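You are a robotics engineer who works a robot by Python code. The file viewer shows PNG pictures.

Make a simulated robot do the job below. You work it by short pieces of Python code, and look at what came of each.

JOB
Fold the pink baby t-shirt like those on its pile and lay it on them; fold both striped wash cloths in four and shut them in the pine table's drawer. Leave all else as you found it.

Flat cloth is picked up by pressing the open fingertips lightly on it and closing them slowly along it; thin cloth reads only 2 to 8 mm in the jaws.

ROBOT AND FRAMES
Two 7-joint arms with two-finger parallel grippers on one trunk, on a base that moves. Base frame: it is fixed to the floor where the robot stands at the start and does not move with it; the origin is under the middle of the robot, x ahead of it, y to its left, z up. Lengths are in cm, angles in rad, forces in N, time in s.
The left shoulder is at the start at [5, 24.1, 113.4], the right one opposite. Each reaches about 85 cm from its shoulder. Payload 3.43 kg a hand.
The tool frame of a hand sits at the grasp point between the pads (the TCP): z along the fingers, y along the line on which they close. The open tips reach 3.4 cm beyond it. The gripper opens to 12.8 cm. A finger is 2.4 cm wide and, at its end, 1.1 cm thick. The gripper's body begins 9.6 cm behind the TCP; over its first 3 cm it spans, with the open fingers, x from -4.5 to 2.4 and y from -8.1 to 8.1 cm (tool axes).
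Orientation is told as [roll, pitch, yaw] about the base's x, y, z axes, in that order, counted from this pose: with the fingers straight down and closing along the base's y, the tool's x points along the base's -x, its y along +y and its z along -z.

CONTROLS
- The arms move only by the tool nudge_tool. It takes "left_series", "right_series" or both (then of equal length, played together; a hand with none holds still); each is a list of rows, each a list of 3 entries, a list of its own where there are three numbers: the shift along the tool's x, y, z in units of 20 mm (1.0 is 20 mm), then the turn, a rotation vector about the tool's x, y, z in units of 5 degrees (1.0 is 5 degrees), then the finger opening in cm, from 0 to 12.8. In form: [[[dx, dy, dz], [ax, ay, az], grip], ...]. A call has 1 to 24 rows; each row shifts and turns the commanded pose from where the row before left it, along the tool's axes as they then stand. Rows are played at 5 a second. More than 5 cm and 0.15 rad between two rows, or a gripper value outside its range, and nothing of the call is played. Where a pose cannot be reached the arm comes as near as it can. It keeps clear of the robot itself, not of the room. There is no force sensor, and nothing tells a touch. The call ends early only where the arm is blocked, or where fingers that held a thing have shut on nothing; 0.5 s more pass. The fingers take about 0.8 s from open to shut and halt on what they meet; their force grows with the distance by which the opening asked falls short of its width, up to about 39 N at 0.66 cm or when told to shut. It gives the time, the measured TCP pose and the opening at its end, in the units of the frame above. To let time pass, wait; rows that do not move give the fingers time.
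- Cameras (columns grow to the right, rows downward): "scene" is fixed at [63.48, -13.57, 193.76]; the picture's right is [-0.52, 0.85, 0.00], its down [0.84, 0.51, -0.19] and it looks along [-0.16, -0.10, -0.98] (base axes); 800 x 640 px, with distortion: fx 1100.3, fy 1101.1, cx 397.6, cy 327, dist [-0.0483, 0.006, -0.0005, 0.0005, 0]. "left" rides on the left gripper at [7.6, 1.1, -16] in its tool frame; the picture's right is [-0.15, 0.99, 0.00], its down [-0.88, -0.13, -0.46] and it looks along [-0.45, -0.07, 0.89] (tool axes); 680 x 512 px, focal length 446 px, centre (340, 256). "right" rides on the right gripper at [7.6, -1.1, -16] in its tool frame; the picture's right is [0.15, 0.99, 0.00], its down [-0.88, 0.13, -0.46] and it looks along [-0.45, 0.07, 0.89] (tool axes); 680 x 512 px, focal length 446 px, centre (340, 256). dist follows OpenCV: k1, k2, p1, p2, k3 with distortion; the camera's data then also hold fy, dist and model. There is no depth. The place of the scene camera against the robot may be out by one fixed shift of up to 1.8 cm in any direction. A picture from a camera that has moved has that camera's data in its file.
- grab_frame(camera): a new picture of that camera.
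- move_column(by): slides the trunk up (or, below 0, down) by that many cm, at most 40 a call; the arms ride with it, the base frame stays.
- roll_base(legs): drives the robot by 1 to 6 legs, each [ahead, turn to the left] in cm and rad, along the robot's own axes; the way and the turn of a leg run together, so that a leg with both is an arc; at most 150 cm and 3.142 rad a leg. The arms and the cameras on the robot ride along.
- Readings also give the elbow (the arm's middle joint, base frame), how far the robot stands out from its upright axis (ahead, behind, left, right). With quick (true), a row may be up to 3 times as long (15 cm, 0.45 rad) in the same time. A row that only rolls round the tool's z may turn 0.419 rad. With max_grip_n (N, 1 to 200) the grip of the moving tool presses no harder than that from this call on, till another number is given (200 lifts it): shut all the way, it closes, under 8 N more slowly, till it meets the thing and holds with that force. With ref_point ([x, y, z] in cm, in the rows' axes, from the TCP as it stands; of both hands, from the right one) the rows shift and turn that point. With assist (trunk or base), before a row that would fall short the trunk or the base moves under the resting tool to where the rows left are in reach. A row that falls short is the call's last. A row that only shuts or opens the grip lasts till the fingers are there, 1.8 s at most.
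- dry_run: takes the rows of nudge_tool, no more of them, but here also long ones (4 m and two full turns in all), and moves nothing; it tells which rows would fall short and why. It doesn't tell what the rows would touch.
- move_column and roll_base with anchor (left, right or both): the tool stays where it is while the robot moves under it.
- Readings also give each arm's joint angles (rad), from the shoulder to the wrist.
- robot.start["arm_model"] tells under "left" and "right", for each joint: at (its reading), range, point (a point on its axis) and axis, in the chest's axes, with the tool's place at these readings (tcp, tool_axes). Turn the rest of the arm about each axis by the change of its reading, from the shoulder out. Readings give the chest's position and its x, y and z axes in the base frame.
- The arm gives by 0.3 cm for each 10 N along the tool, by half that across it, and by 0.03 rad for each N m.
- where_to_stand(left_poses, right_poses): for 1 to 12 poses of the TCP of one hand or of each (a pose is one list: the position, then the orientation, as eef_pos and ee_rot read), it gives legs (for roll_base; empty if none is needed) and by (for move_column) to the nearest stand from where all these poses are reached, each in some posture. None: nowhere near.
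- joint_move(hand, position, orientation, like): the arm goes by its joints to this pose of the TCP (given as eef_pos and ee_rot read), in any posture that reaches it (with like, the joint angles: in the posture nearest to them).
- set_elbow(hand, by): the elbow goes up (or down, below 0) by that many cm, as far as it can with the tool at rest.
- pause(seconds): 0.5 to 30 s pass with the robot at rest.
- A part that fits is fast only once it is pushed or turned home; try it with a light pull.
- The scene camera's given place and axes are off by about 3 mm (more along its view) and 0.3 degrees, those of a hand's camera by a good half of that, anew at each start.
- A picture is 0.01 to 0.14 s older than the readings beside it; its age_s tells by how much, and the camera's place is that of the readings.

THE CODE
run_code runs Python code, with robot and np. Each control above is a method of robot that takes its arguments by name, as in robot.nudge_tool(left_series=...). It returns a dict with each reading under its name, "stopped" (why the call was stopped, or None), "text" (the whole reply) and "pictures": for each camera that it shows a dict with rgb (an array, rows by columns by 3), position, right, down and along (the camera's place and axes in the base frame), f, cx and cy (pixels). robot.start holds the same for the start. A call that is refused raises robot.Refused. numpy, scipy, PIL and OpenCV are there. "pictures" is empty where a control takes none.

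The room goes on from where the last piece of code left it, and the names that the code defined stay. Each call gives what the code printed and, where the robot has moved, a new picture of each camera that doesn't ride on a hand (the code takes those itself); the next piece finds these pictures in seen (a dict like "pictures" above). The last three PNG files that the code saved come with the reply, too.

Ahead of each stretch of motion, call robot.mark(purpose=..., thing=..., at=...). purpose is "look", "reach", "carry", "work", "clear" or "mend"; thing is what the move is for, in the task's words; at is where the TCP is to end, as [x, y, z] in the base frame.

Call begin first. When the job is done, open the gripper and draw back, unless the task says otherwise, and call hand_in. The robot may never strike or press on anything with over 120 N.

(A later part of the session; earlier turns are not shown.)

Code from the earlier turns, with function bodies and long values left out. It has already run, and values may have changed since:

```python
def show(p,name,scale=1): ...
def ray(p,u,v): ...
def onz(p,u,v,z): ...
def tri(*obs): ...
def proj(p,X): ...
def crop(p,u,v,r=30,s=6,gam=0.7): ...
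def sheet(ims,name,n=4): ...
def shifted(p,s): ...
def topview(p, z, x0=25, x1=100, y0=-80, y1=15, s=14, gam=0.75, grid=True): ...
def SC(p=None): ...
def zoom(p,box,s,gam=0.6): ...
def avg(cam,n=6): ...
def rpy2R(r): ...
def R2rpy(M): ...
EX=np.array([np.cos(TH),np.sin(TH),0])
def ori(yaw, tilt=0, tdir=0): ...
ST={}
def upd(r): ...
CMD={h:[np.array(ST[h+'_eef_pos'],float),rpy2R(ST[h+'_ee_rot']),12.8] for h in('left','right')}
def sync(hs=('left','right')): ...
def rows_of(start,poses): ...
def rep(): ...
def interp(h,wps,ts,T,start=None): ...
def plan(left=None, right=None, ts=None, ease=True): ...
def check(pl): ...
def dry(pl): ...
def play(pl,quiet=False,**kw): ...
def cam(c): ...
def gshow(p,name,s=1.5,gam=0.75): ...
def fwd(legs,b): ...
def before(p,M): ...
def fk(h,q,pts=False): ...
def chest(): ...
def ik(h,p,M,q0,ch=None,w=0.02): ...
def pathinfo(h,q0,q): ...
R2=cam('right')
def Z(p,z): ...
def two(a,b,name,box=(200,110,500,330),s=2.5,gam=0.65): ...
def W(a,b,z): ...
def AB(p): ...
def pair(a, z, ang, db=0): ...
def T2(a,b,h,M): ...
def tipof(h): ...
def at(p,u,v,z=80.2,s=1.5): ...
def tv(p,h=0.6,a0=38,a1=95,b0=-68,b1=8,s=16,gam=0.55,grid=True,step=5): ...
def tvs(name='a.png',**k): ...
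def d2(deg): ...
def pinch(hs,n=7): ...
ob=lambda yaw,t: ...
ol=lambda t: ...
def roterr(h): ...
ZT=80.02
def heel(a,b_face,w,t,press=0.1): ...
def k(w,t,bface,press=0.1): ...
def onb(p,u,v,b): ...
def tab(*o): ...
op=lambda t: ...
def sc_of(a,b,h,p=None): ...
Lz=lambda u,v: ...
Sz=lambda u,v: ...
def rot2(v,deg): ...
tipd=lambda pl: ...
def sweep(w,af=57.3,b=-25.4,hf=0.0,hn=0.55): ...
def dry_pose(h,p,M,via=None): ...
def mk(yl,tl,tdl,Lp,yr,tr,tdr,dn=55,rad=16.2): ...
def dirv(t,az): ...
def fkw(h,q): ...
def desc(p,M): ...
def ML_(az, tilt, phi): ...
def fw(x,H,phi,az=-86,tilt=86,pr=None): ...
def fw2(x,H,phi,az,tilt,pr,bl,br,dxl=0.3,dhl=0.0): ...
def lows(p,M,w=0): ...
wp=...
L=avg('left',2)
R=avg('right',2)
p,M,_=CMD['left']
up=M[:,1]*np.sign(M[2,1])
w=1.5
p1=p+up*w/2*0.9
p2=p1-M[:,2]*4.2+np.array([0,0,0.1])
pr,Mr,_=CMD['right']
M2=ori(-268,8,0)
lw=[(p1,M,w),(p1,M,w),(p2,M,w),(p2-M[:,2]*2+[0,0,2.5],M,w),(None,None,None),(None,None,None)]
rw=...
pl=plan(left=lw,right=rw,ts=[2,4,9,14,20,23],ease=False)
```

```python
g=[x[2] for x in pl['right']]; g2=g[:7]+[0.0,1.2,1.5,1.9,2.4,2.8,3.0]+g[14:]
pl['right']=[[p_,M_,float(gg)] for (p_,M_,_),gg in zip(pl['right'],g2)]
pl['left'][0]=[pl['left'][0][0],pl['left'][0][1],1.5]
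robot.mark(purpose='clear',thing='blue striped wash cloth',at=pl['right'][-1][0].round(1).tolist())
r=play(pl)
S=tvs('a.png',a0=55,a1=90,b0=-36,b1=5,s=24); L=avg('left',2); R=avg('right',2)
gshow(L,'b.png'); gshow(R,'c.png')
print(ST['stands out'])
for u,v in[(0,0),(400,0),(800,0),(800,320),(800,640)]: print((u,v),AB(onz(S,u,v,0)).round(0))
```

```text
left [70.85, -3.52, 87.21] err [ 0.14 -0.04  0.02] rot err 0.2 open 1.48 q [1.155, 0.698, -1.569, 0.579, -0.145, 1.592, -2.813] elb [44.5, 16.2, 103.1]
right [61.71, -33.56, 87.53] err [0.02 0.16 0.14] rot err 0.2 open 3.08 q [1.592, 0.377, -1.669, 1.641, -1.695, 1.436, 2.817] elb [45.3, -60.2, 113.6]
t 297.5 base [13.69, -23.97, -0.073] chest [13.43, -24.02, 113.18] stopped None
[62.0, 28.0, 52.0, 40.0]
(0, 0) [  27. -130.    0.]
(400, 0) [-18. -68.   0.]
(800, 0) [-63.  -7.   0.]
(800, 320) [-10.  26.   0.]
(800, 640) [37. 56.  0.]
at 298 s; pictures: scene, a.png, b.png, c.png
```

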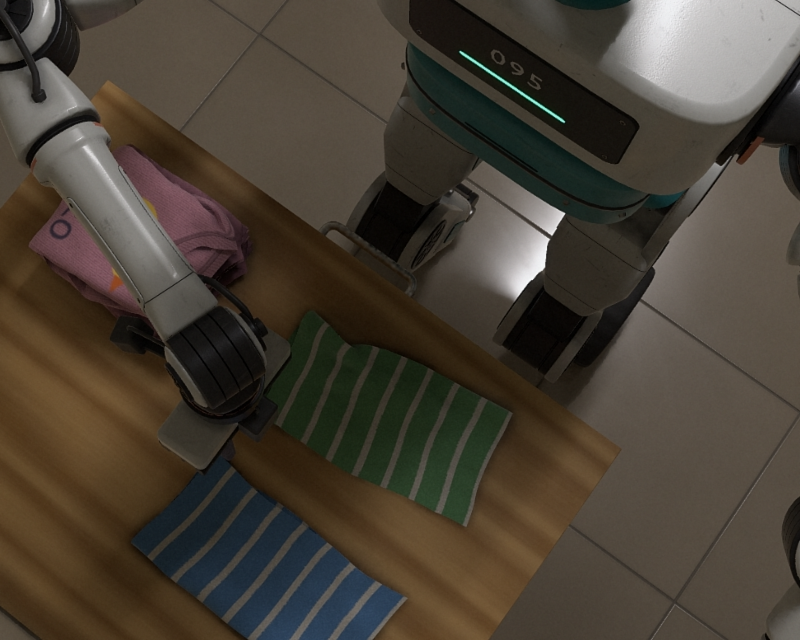

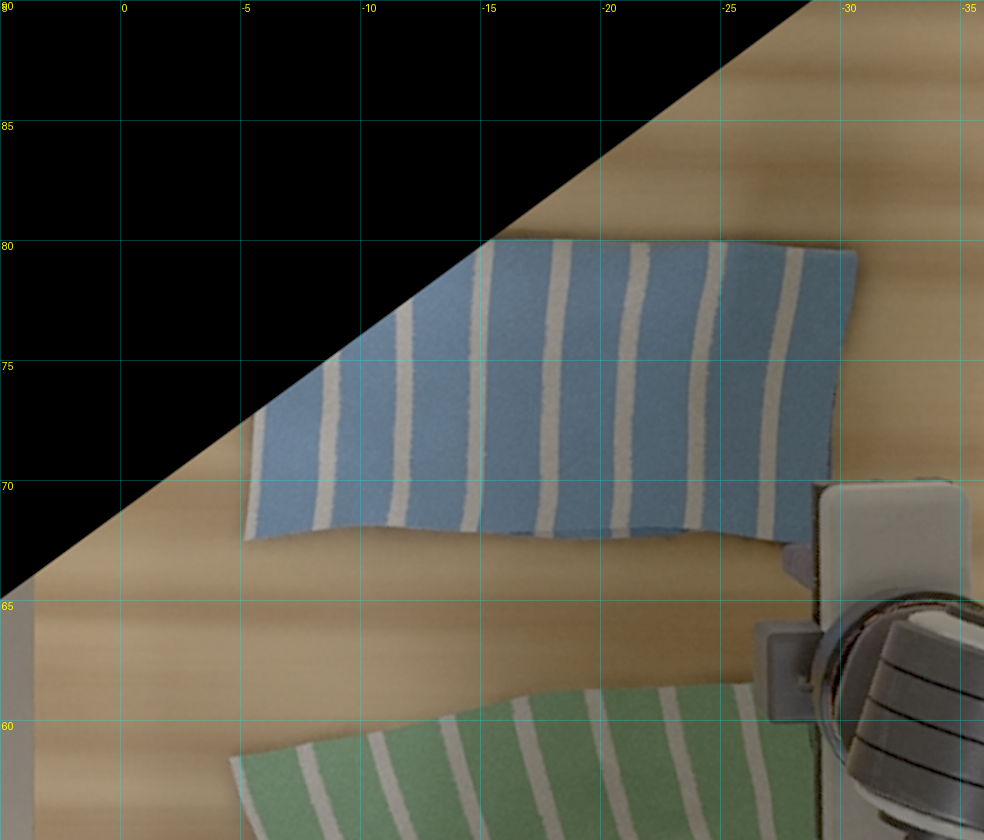

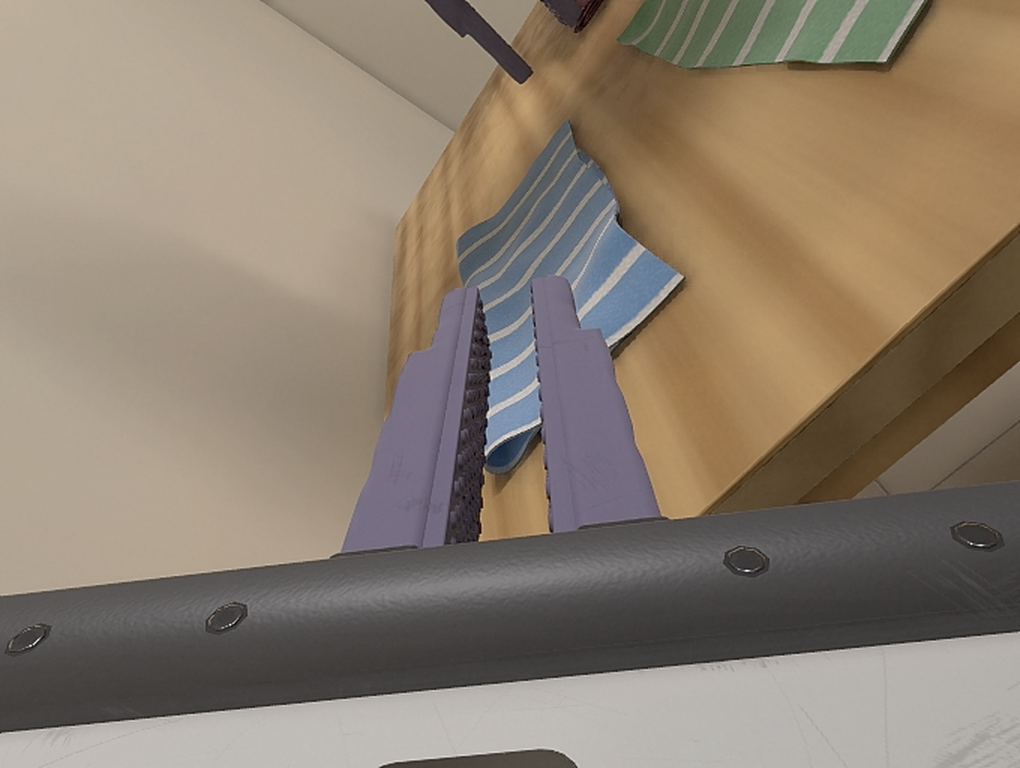

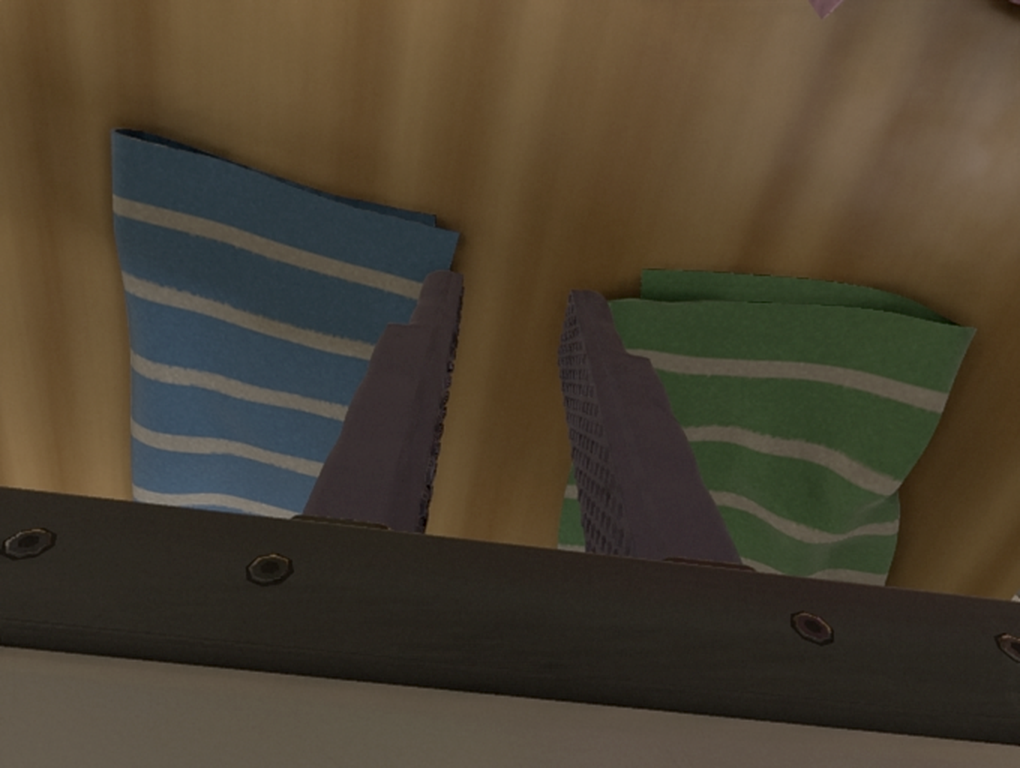

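```python
def simq(h,ps,q=None,ch=None,every=4):
    q=np.array(ST[h+'_joint angles']) if q is None else q
    for i,(p,M,g) in enumerate(ps):
        q,e=ik(h,p,M,q,ch)
        if i%every==every-1 or i==len(ps)-1: print('   ',h,i,q.round(2),round(e,2))
    return q
print(tipof('left'))
for yaw,mid in((-360,-330),(-180,-250)):
    pl=plan(left=[(*T2(72,-5,11,ori(mid,48,-88)),4),(*T2(74.5,-15.5,8,ori(yaw,8,-90)),8),(*T2(74.5,-17.8,3,ori(yaw,0,0)),8)],ts=[9,19,24]); dry(pl)
    q=simq('left',pl['left'],every=6)
    c,C=chest(); ch=(c-20*EX,C)
    for a,b,h,t in[(60,-25,18,0),(45,-35,16,0),(33,-47,5,5),(33,-47,-2,15),(33,-41,-10,33),(33,-25,-10,33),(54,-17.5,0,0)]:
        q,e=ik('left',*T2(a,b,h,ori(yaw,t,-90)),q,ch); print('      back',(a,b,h,t),q.round(2),round(e,2))
```

```text
[71.02 -1.1   6.61]
left 24 max step 1.9 cm 0.104 rad
every row is in reach
    left 5 [ 1.43  0.85 -1.67  1.01 -0.42  1.32 -2.66] 0.0
    left 11 [ 1.69  0.68 -1.83  1.15 -0.8   1.22 -2.49] 0.0
    left 17 [ 1.79  0.21 -1.98  0.97 -1.07  1.31 -2.47] 0.0
    left 23 [ 1.71  0.01 -2.06  0.81 -1.13  1.33 -2.43] 0.0
      back (60, -25, 18, 0) [ 1.78 -0.35 -1.75  0.13 -1.31  1.61 -2.66] 3.39
      back (45, -35, 16, 0) [ 1.85 -0.32 -1.71  0.73 -1.22  1.62 -2.11] 0.0
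      back (33, -47, 5, 5) [ 1.53 -0.38 -1.57  1.12 -1.61  1.41 -1.65] 1.9
      back (33, -47, -2, 15) [ 1.37 -0.33 -1.66  1.14 -1.71  1.21 -1.66] 0.0
      back (33, -41, -10, 33) [ 1.13  0.1  -1.72  1.49 -1.92  0.79 -1.71] 0.0
      back (33, -25, -10, 33) [ 1.15  0.59 -1.75  1.83 -1.84  0.73 -1.91] 0.0
      back (54, -17.5, 0, 0) [ 1.49  0.08 -1.65  0.85 -1.57  1.45 -2.37] 0.0
left 24 max step 1.9 cm 0.166 rad
every row is in reach
    left 5 [ 1.5   0.93 -1.81  1.16 -0.34  1.14 -1.89] 0.0
    left 11 [ 1.93  0.69 -2.22  1.34 -0.56  0.91 -0.65] 0.0
    left 17 [ 2.    0.04 -2.53  0.99 -0.47  1.1   0.44] 0.0
    left 23 [ 1.86 -0.13 -2.55  0.81 -0.58  1.16  0.56] 0.0
      back (60, -25, 18, 0) [ 1.79 -0.35 -1.88  0.13 -1.16  1.6   0.48] 3.39
      back (45, -35, 16, 0) [ 1.91 -0.33 -1.84  0.72 -1.08  1.57  1.01] 0.0
      back (33, -47, 5, 5) [ 1.53 -0.38 -1.57  1.12 -1.61  1.41  1.49] 1.91
      back (33, -47, -2, 15) [ 1.37 -0.33 -1.66  1.14 -1.71  1.21  1.48] 0.0
      back (33, -41, -10, 33) [ 1.13  0.1  -1.72  1.49 -1.92  0.79  1.43] 0.0
      back (33, -25, -10, 33) [ 1.15  0.59 -1.75  1.83 -1.84  0.73  1.23] 0.0
      back (54, -17.5, 0, 0) [ 1.49  0.07 -1.65  0.84 -1.57  1.45  0.77] 0.0
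at 298 s; pictures: scene
```

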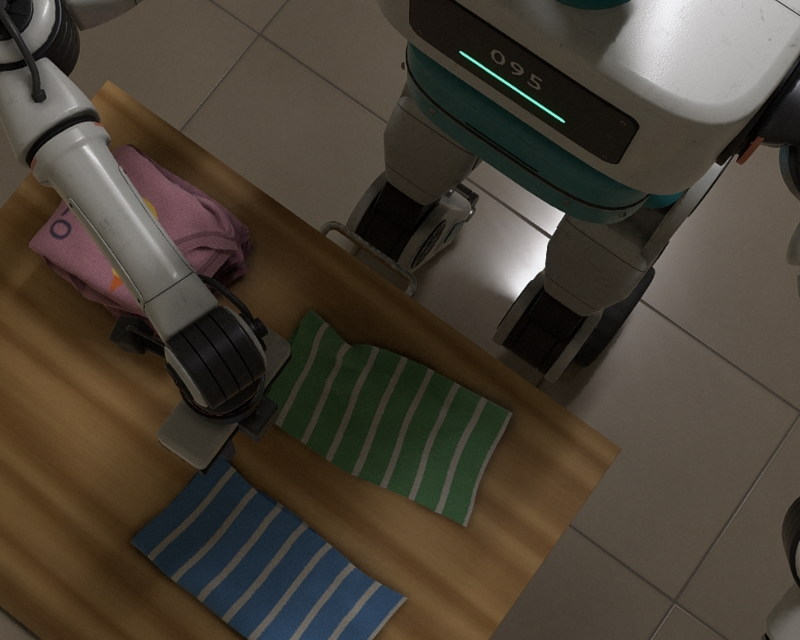

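```python
M0=ori(-360,0,0)
pl=plan(left=[(*T2(72,-4,11,ori(-330,48,-88)),4),(*T2(74.4,-15,8,ori(-358,9,-90)),8),(*T2(74.5,-17.8,3,M0),8)],
        right=[(*T2(60,-31,11,ori(-268,10,0)),2.4),(*T2(56.5,-32,14,ori(-268,13,0)),2.0),(*T2(56,-32,14,ori(-268,14,0)),2.0)],ts=[8,16,20]); dry(pl)
robot.mark(purpose='reach',thing='blue striped wash cloth',at=T2(74.5,-17.8,0,M0)[0].round(1).tolist())
r=play(pl)
L=avg('left',3); gshow(L,'b.png'); tv(L,h=0.5,a0=62,a1=86,b0=-34,b1=-2,s=30,gam=0.6,step=2).save('c.png')
```

```text
left 20 max step 2.4 cm 0.124 rad
right 20 max step 1.2 cm 0.008 rad
every row is in reach
left [72.97, -23.8, 86.46] err [ 0.16 -0.01  0.04] rot err 0.1 open 7.88 q [1.71, 0.002, -2.077, 0.803, -1.108, 1.316, -2.442] elb [50.9, -4.4, 116.7]
right [52.56, -36.26, 97.42] err [0.16 0.12 0.1 ] rot err 0.5 open 1.87 q [1.328, 0.466, -1.068, 2.114, -1.834, 2.0, 3.016] elb [43.4, -62.9, 107.4]
t 302.2 base [13.69, -23.97, -0.073] chest [13.42, -24.02, 113.34] stopped None
at 302 s; pictures: scene, b.png, c.png
```

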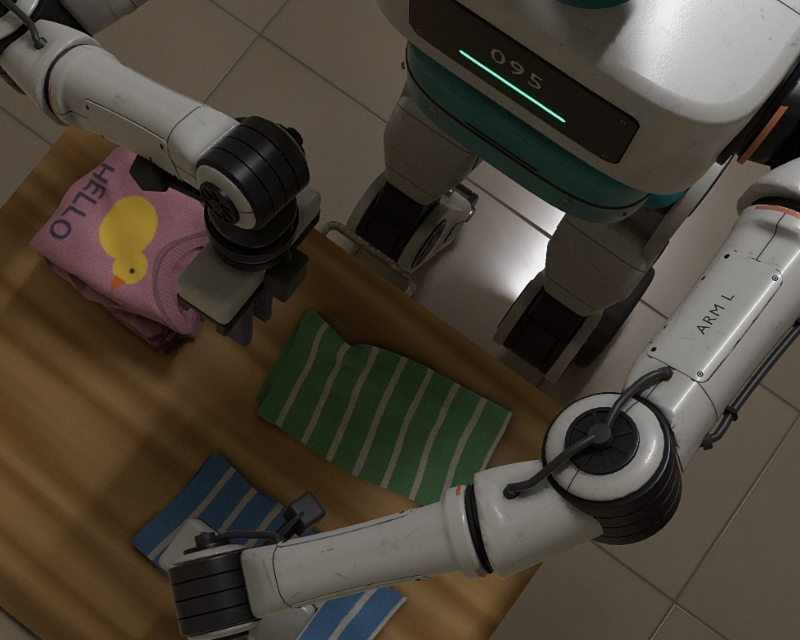

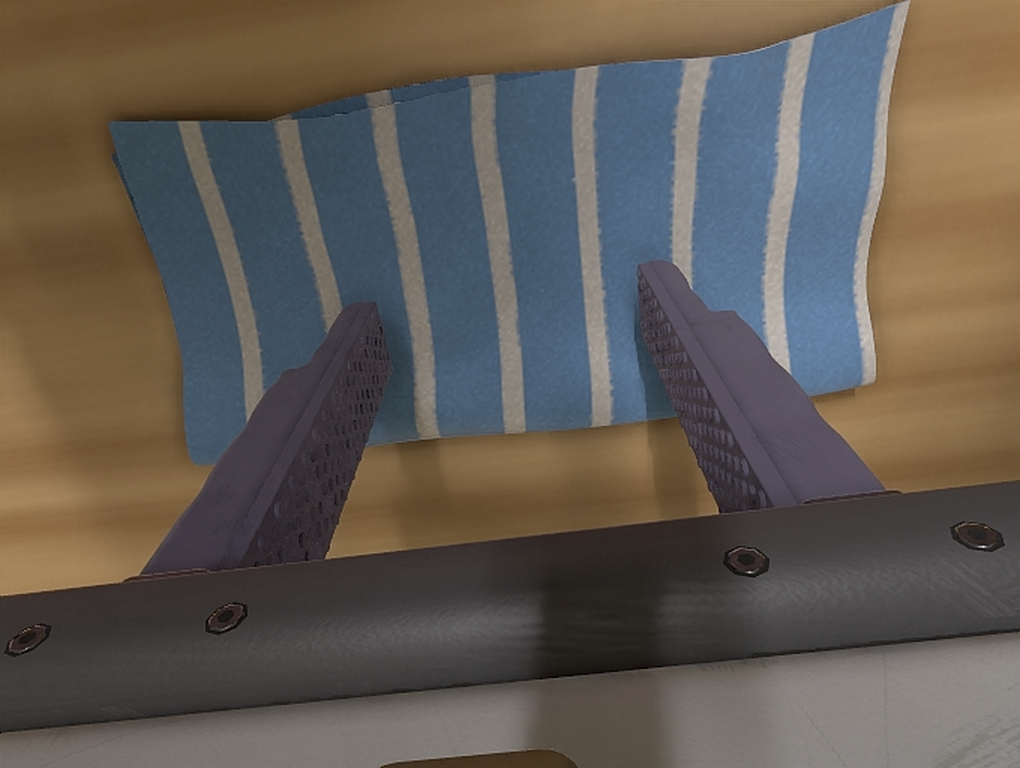

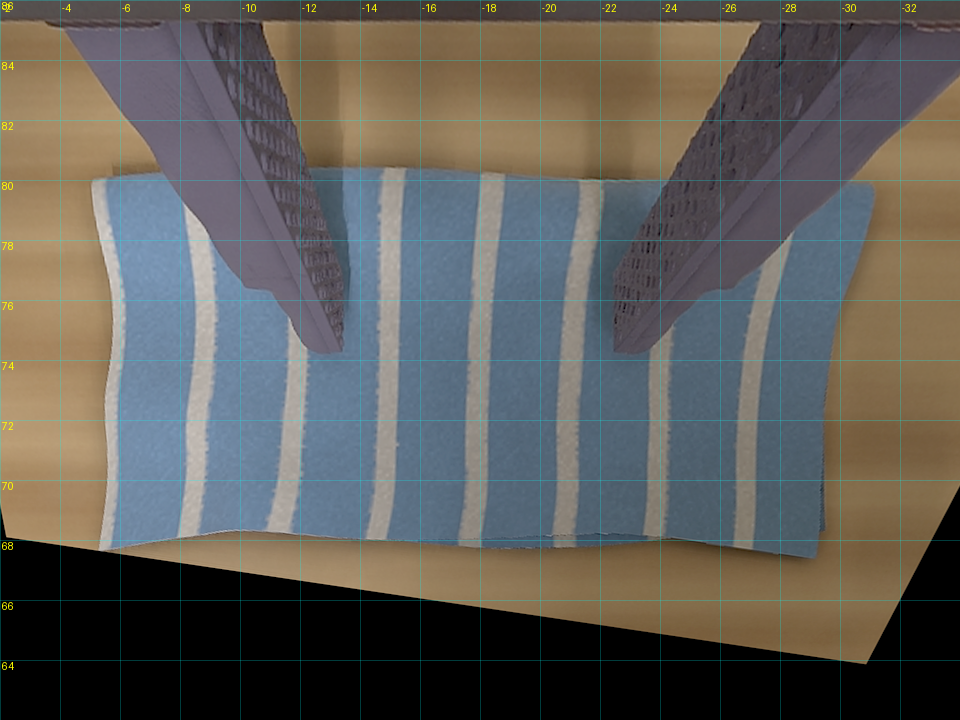

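```python
M0=ori(-362.5,0,0)
robot.mark(purpose='work',thing='blue striped wash cloth',at=T2(74.3,-17.75,0,M0)[0].round(1).tolist())
r=play(plan(left=[(*T2(74.3,-17.75,-0.05,M0),8)],ts=[5])); print(tipof('left'))
r=pinch(['left'],11); rep(); print(tipof('left'))
L=avg('left',3); R=avg('right',2); gshow(L,'b.png'); gshow(R,'c.png')
```

```text
left [72.75, -23.77, 83.61] err [ 0.14 -0.04  0.24] rot err 0.2 open 7.88 q [1.658, -0.002, -2.086, 0.796, -1.134, 1.274, -2.477] elb [51.0, -4.5, 115.1]
right [52.52, -36.24, 97.46] err [0.12 0.14 0.14] rot err 0.5 open 1.87 q [1.328, 0.464, -1.07, 2.114, -1.834, 2.0, 3.016] elb [43.4, -62.9, 107.4]
t 303.5 base [13.69, -23.97, -0.073] chest [13.37, -24.02, 113.35] stopped None
[ 74.45 -17.78   0.19]
left [72.76, -23.79, 83.62] err [ 0.15 -0.06  0.25] rot err 0.4 open 0.31 q [1.66, 0.002, -2.084, 0.805, -1.138, 1.271, -2.473] elb [51.0, -4.4, 115.1]
right [52.54, -36.25, 97.44] err [0.14 0.13 0.12] rot err 0.5 open 1.87 q [1.328, 0.466, -1.068, 2.114, -1.834, 2.0, 3.016] elb [43.4, -62.9, 107.4]
t 309.7 base [13.69, -23.97, -0.073] chest [13.39, -24.02, 113.34] stopped None
[ 74.47 -17.81   0.2 ]
at 310 s; pictures: scene, b.png, c.png
```

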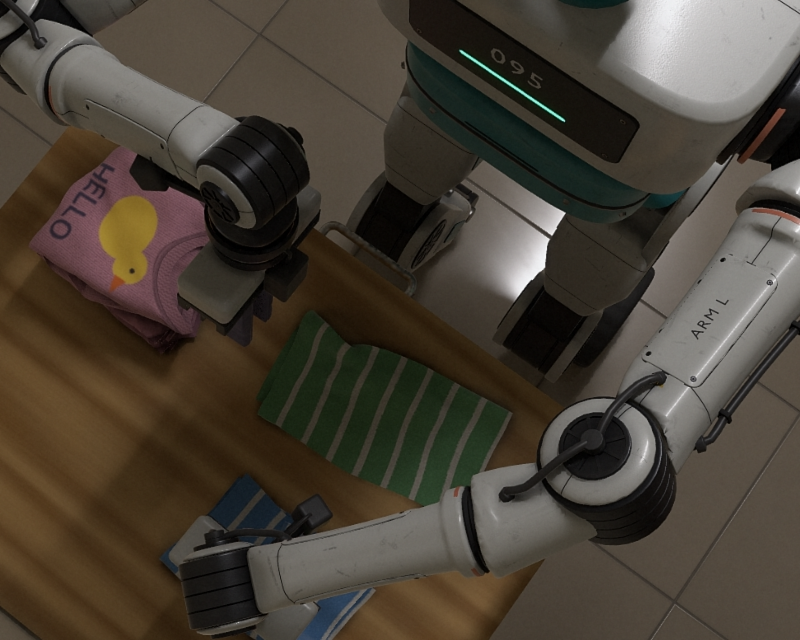

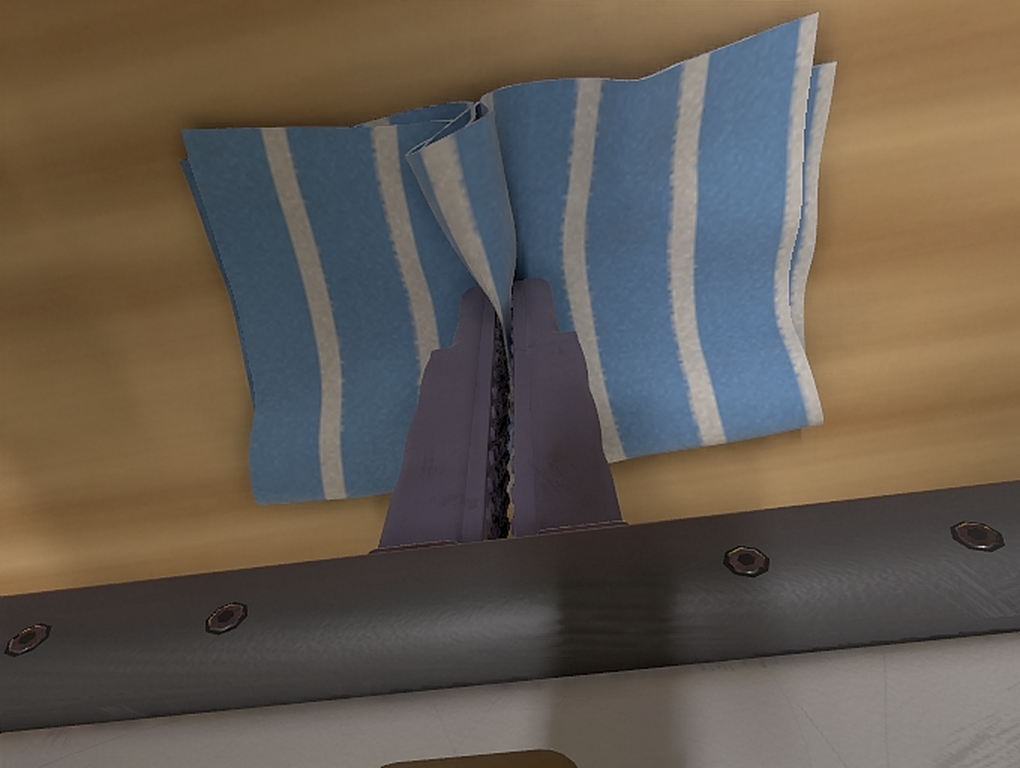

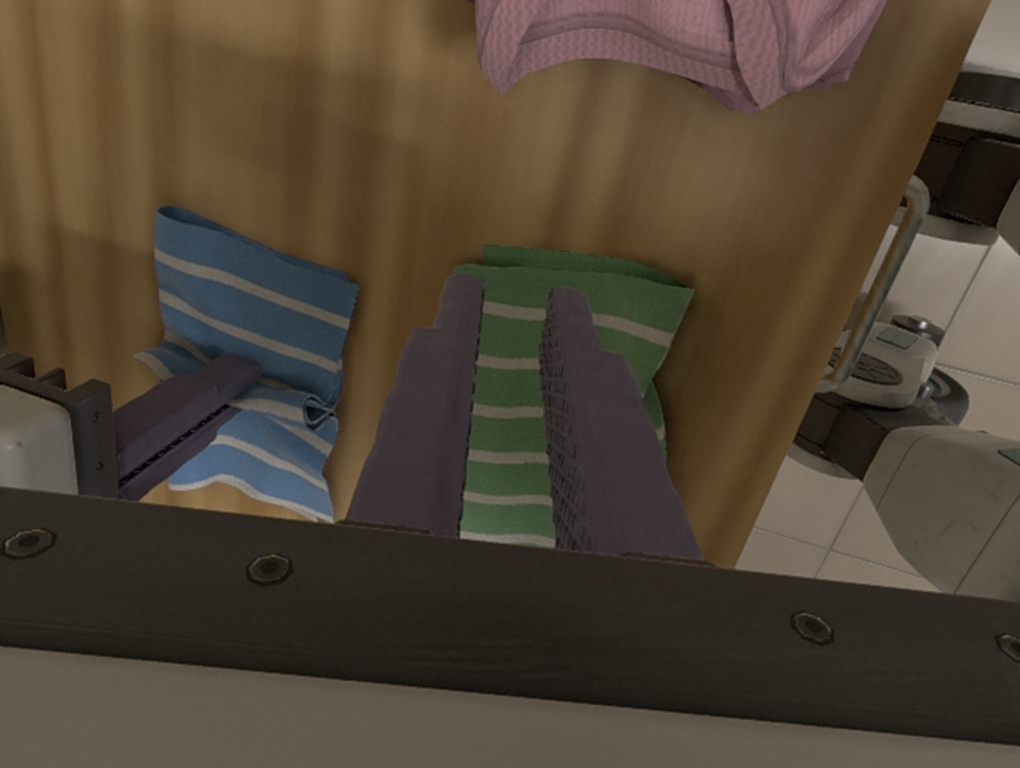

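```python
robot.mark(purpose='carry',thing='blue striped wash cloth',at=T2(72.5,-17,14,M0)[0].round(1).tolist())
pl=plan(left=[(*T2(74.3,-17.75,8,M0),0),(*T2(72.5,-17,14,M0),0)],ts=[8,13]); dry(pl)
r=play(pl)
L=avg('left',3); R=avg('right',3); gshow(L,'b.png'); gshow(R,'c.png')
```

```text
left 13 max step 1.3 cm 0.000 rad
every row is in reach
left [70.98, -22.8, 97.44] err [0.1  0.03 0.02] rot err 0.2 open 0.31 q [1.925, 0.091, -2.016, 0.965, -1.049, 1.456, -2.421] elb [49.7, -1.6, 123.4]
right [52.57, -36.25, 97.42] err [0.17 0.13 0.1 ] rot err 0.5 open 1.87 q [1.325, 0.466, -1.072, 2.115, -1.836, 1.998, 3.016] elb [43.4, -62.9, 107.5]
t 312.8 base [13.69, -23.97, -0.073] chest [13.43, -24.02, 113.46] stopped None
at 313 s; pictures: scene, b.png, c.png
```

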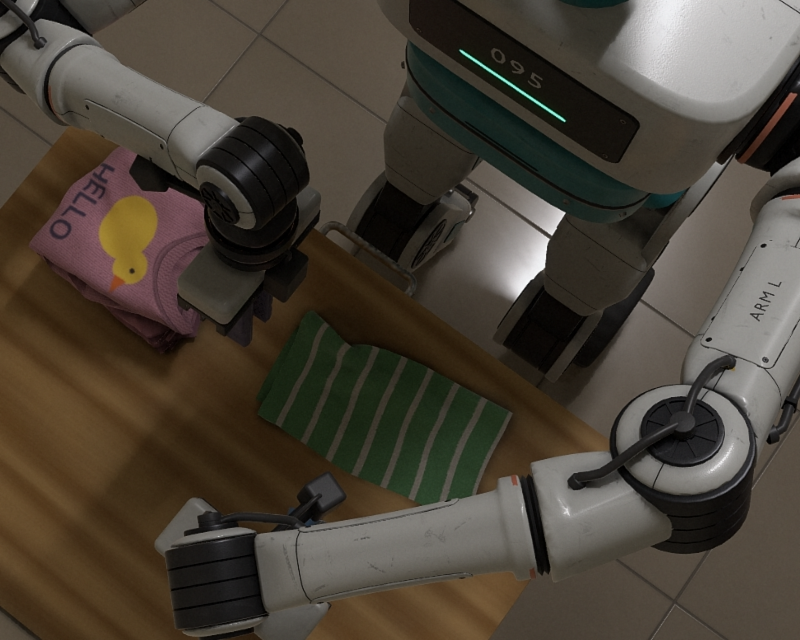

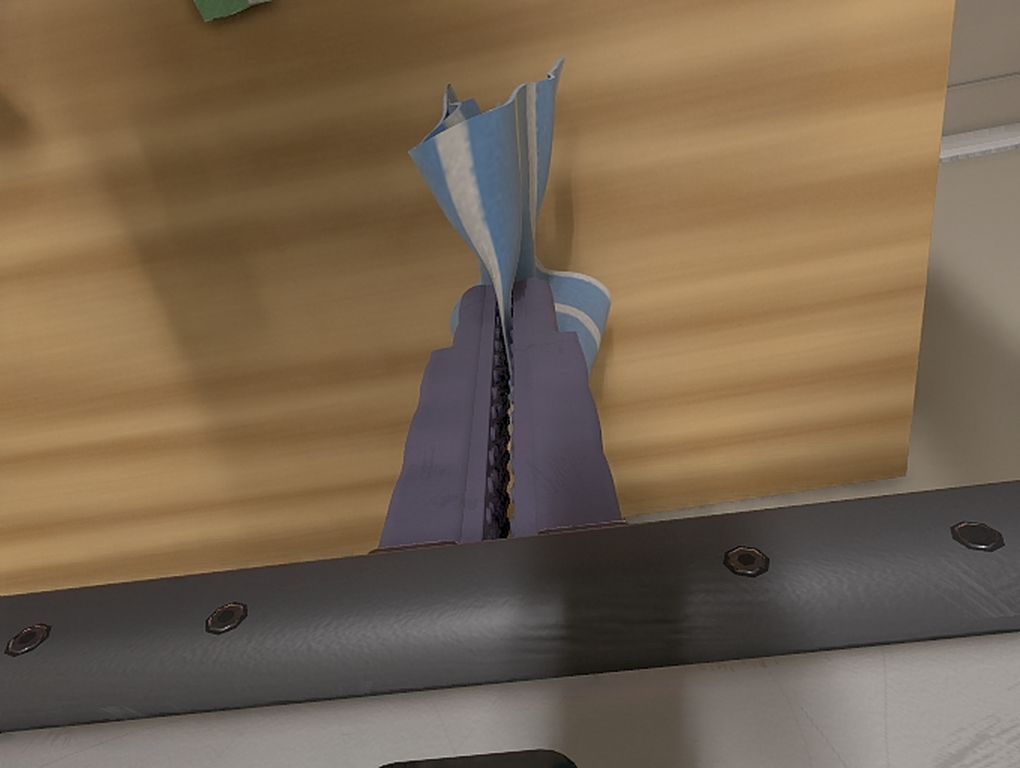

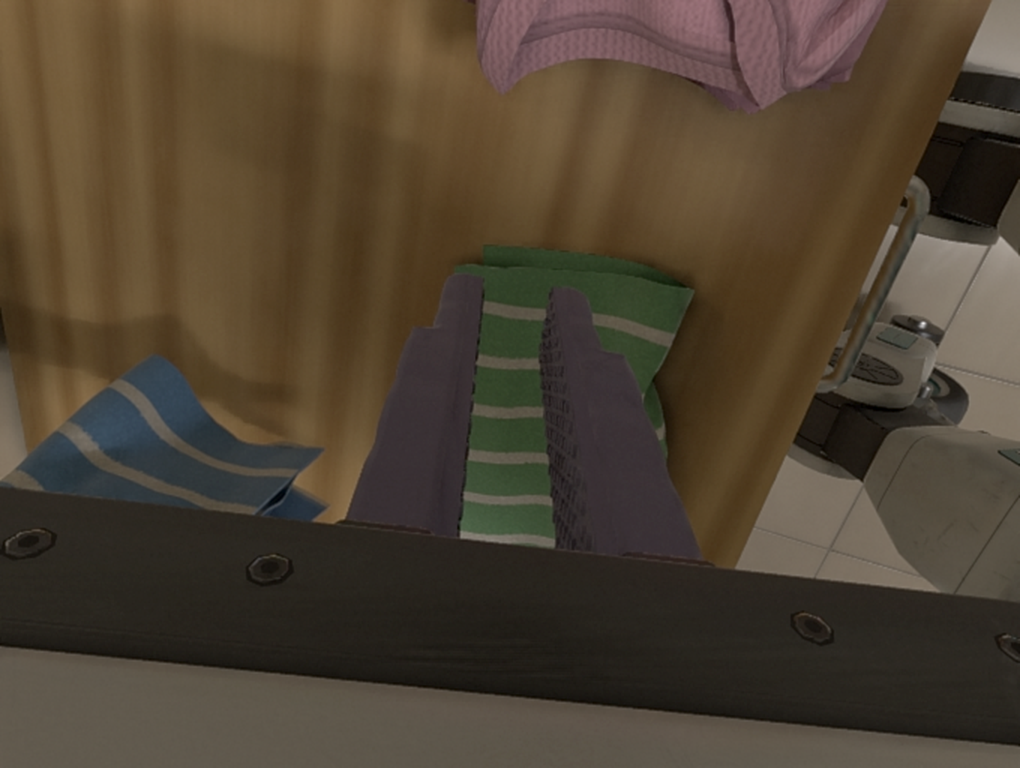

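```python
robot.mark(purpose='reach',thing="pine table's drawer",at=W(39.65,-30,74.3).round(1).tolist())
r=upd(robot.roll_base(legs=[[-22,0]])); print(r['stopped']); sync(['left','right']); rep()
print(tipof('left'),tipof('right'))
S=SC(avg('scene',3)); R=avg('right',3); L=avg('left',2); gshow(S,'a.png'); gshow(L,'b.png'); gshow(R,'c.png')
```

```text
None
left [49.02, -21.07, 97.43] err [0. 0. 0.] rot err 0.0 open 0.31 q [1.925, 0.089, -2.016, 0.963, -1.049, 1.456, -2.423] elb [27.7, 0.1, 123.4]
right [30.64, -34.54, 97.39] err [0. 0. 0.] rot err 0.0 open 1.87 q [1.325, 0.468, -1.072, 2.115, -1.838, 1.998, 3.014] elb [21.5, -61.2, 107.4]
t 314.9 base [-8.42, -22.7, -0.074] chest [-8.53, -22.34, 113.46] stopped None
[ 50.58 -17.02  14.01] [ 34.17 -31.91  14.07]
at 315 s; pictures: scene, a.png, b.png, c.png
```

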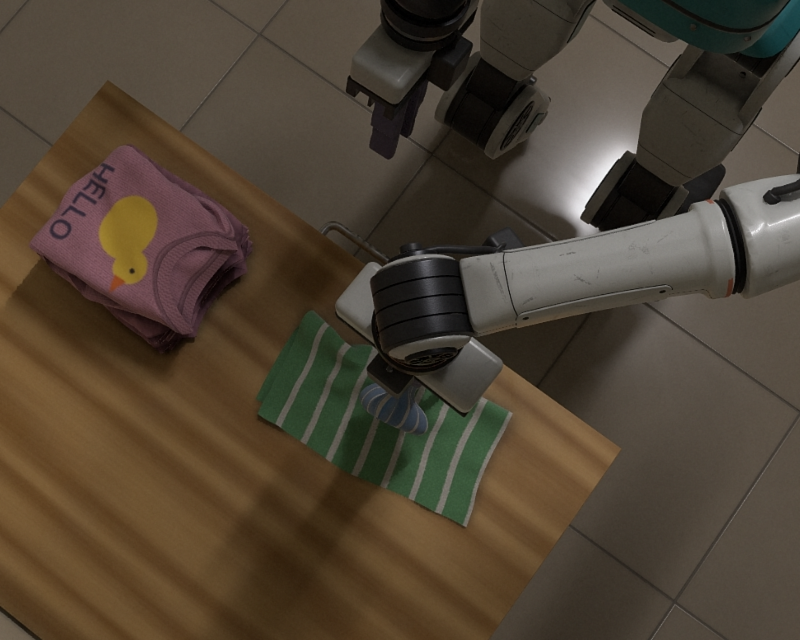

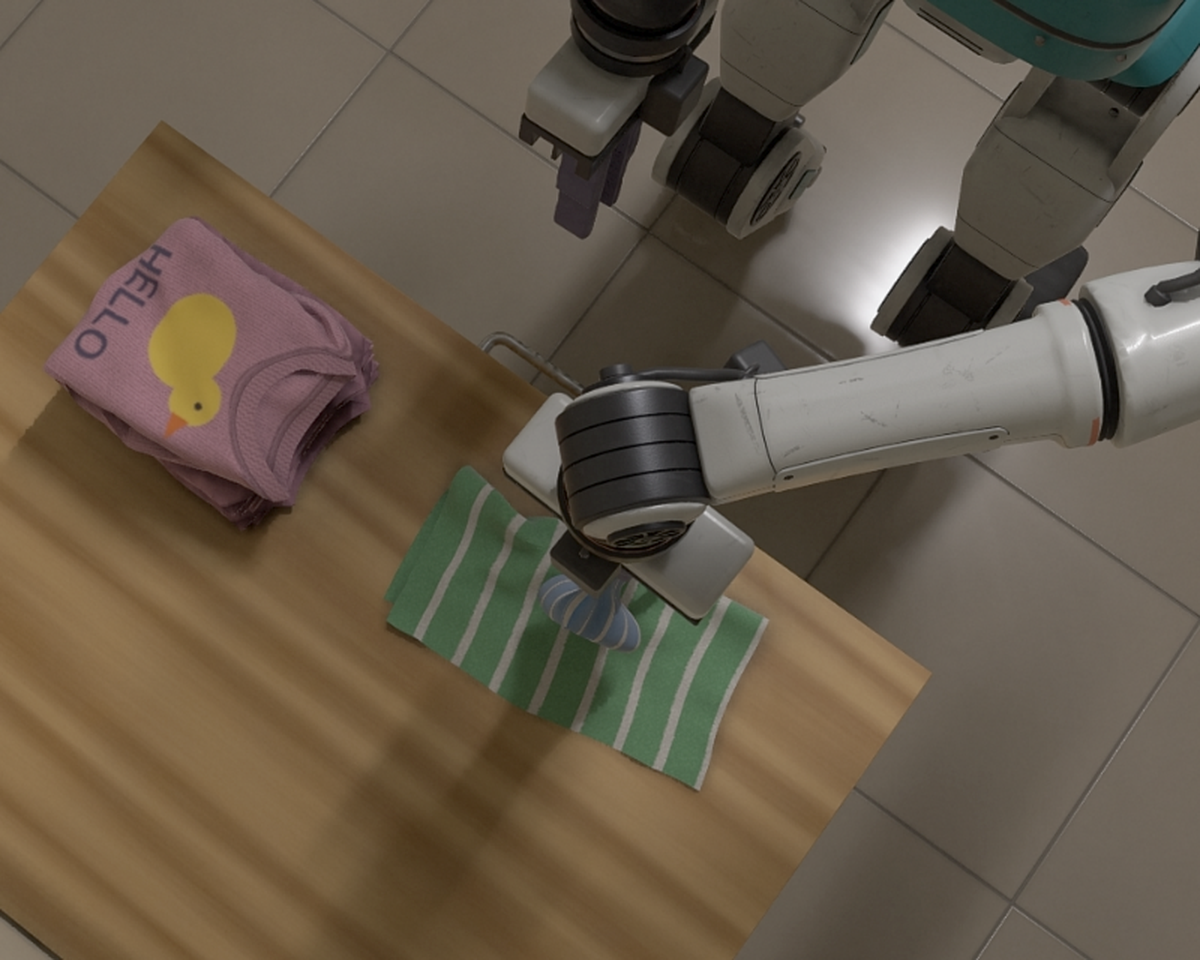

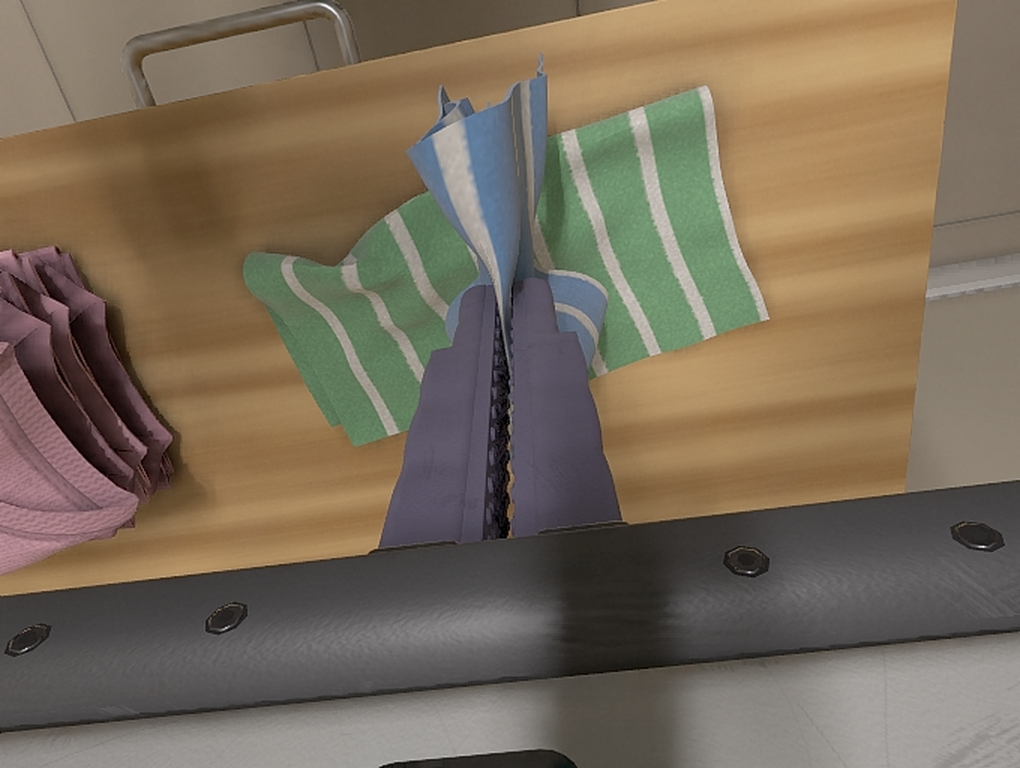

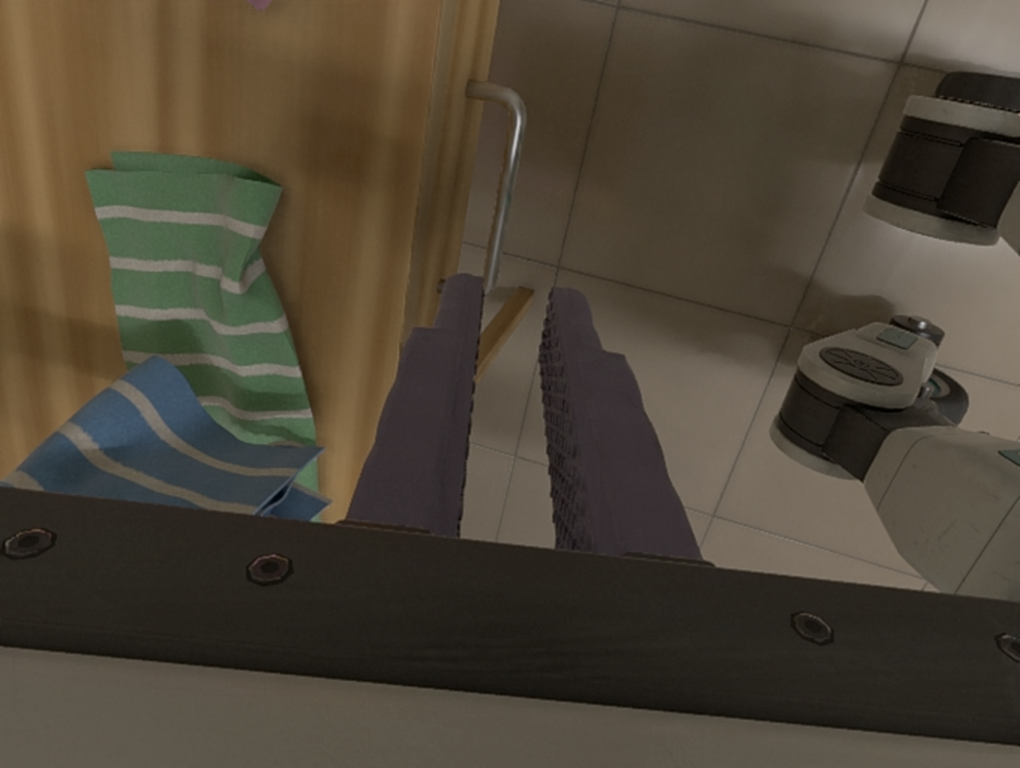

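```python
print('bar end R', tab((L,138/1.5,47/1.5),(R,514/1.5,101/1.5)), 'foot', at(R,470,88,72.85).round(1))
print('bar pts', [at(R,*x,72.85).round(2) for x in [(515,130),(503,205),(491,280)]], [at(L,*x,72.85).round(2) for x in [(170,35),(240,21),(300,9)]])
print('table edge', [at(R,*x,ZT).round(2) for x in [(441,20),(404,300)]], [at(L,*x,ZT).round(2) for x in [(20,134),(600,12)]])
for yaw in(-270,-90):
    Mh=ori(yaw,14,0); dz=dirv(14,0); bar=np.array([39.65,-30,72.85-ZT])
    tipg=bar+1.8*dz
    pl=plan(right=[(*T2(*(tipg-12*dz),Mh),2.0),(*T2(*tipg,Mh),2.0),(*T2(*(tipg-[19,0,0]),Mh),2.0)],ts=[24 if yaw==-90 else 8,32,48]); dry(pl)
    simq('right',pl['right'],every=8)
```

```text
bar end R ([40.0, -36.0, -7.8], [0.45, 0.45]) foot [ 42.9 -36.5  72.8]
bar pts [array([ 39.84, -34.8 ,  72.85]), array([ 39.74, -30.43,  72.85]), array([ 39.63, -25.59,  72.85])] [array([ 39.4 , -33.53,  72.85]), array([ 39.47, -29.58,  72.85]), array([ 39.53, -26.26,  72.85])]
table edge [array([ 42.61, -39.56,  80.02]), array([ 42.72, -25.64,  80.02])] [array([ 42.6 , -39.  ,  80.02]), array([ 42.65, -11.54,  80.02])]
right 48 max step 1.4 cm 0.005 rad
every row is in reach
    right 7 [ 1.14  0.45 -1.21  2.01 -2.11  1.84  2.95] 0.0
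    right 15 [ 1.05  0.45 -1.29  1.9  -2.24  1.69  2.89] 0.0
    right 23 [ 0.99  0.44 -1.35  1.79 -2.32  1.57  2.84] 0.0
    right 31 [ 0.97  0.43 -1.36  1.76 -2.35  1.53  2.84] 0.0
    right 39 [ 0.82  0.48 -1.35  2.03 -2.48  1.67  2.98] 0.0
    right 47 [ 0.45  0.44 -1.27  2.3  -2.8   1.93  2.98] 0.0
right 48 max step 2.4 cm 0.155 rad
every row is in reach
    right 7 [ 1.38  0.48 -1.16  2.1  -1.82  1.92  2.22] 0.0
    right 15 [ 1.4   0.49 -1.32  2.06 -1.87  1.78  1.15] 0.0
    right 23 [ 1.41  0.49 -1.55  1.98 -1.96  1.56 -0.07] 0.0
    right 31 [ 1.23  0.44 -1.68  1.75 -2.17  1.34 -0.15] 0.0
    right 39 [ 1.19  0.48 -1.73  2.   -2.27  1.43  0.05] 0.0
    right 47 [ 1.08  0.45 -1.83  2.3  -2.44  1.63  0.36] 0.0
at 315 s; pictures: scene
```

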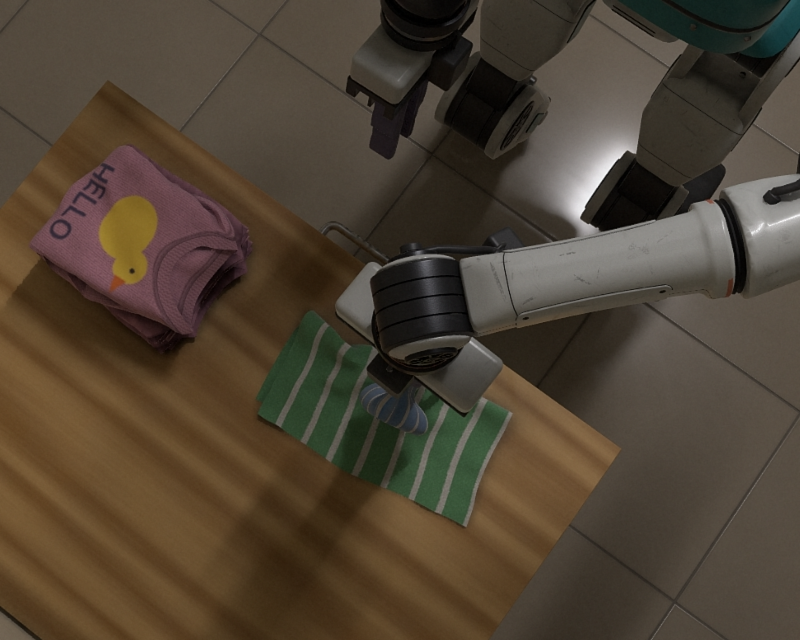

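```python
Mh=ori(-90,14,0); dz=dirv(14,0); bar=np.array([39.6,-30.3,72.75-ZT]); tipg=bar+1.8*dz
pre=tipg-7*dz
pl=plan(right=[(*T2(35.2,-31.3,8,ori(-180,14,0)),2.0),(*T2(*(tipg-11*dz),ori(-100,14,0)),2.0),(*T2(*pre,Mh),2.0)],ts=[12,22.5,27]); dry(pl)
robot.mark(purpose='reach',thing="pine table's drawer",at=T2(*tipg,Mh)[0].round(1).tolist())
r=play(pl)
R2=avg('right',3); gshow(R2,'c.png'); print(tipof('right'),pre)
```

```text
right 27 max step 0.8 cm 0.160 rad
every row is in reach
Traceback (most recent call last):
  File "code117", line 5, in <module>
    r=play(pl)
  File "code8", line 29, in play
    r=upd(robot.nudge_tool(**{h+'_series':rows_of(CMD[h],ps[a:b]) for h,ps in pl.items()},**kw))
          ~~~~~~~~~~~~~~~~^^^^^^^^^^^^^^^^^^^^^^^^^^^^^^^^^^^^^^^^^^^^^^^^^^^^^^^^^^^^^^^^^^^^^
Refused: row 12 steps farther than a row can; nothing moved
at 315 s; pictures: scene
```

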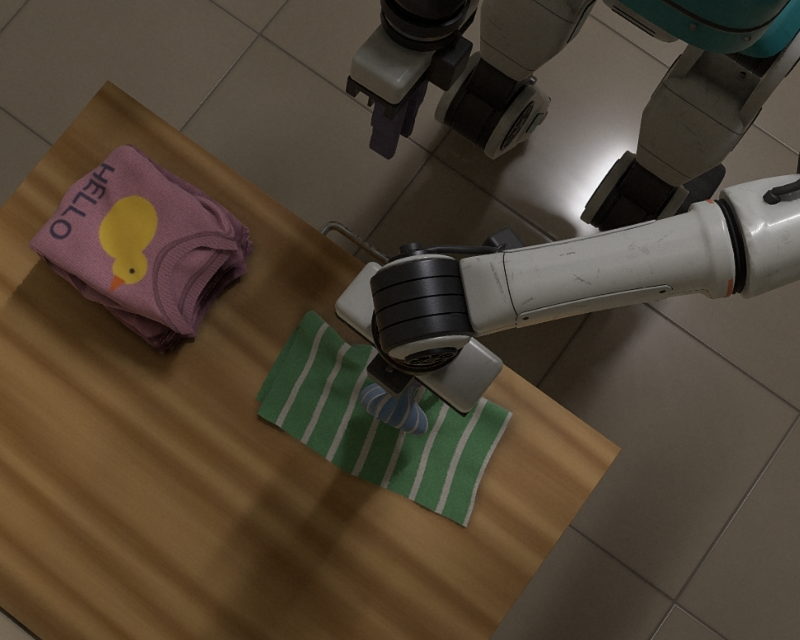

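```python
pl=plan(right=[(*T2(35.3,-31.3,7,ori(-180,14,0)),2.0),(*T2(*(tipg-10*dz),ori(-103,14,0)),2.0),(*T2(*pre,Mh),2.0)],ts=[12,22,24],ease=False); dry(pl)
r=play(pl)
R2=avg('right',3); gshow(R2,'c.png'); print(tipof('right'),pre)
```

```text
right 24 max step 1.7 cm 0.134 rad
every row is in reach
left [48.97, -21.06, 97.45] err [-0.05  0.01  0.02] rot err 0.0 open 0.31 q [1.923, 0.089, -2.016, 0.965, -1.049, 1.454, -2.423] elb [27.6, 0.1, 123.4]
right [34.89, -33.3, 81.09] err [-0.04 -0.05 -0.  ] rot err 0.2 open 1.87 q [1.468, 0.476, -1.766, 1.908, -1.988, 1.354, -0.058] elb [21.8, -61.3, 110.2]
t 320.4 base [-8.46, -22.7, -0.074] chest [-8.59, -22.33, 113.52] stopped None
[ 38.3  -30.35  -2.23] [ 38.34200614 -30.3         -2.22446222]
at 320 s; pictures: scene, c.png
```

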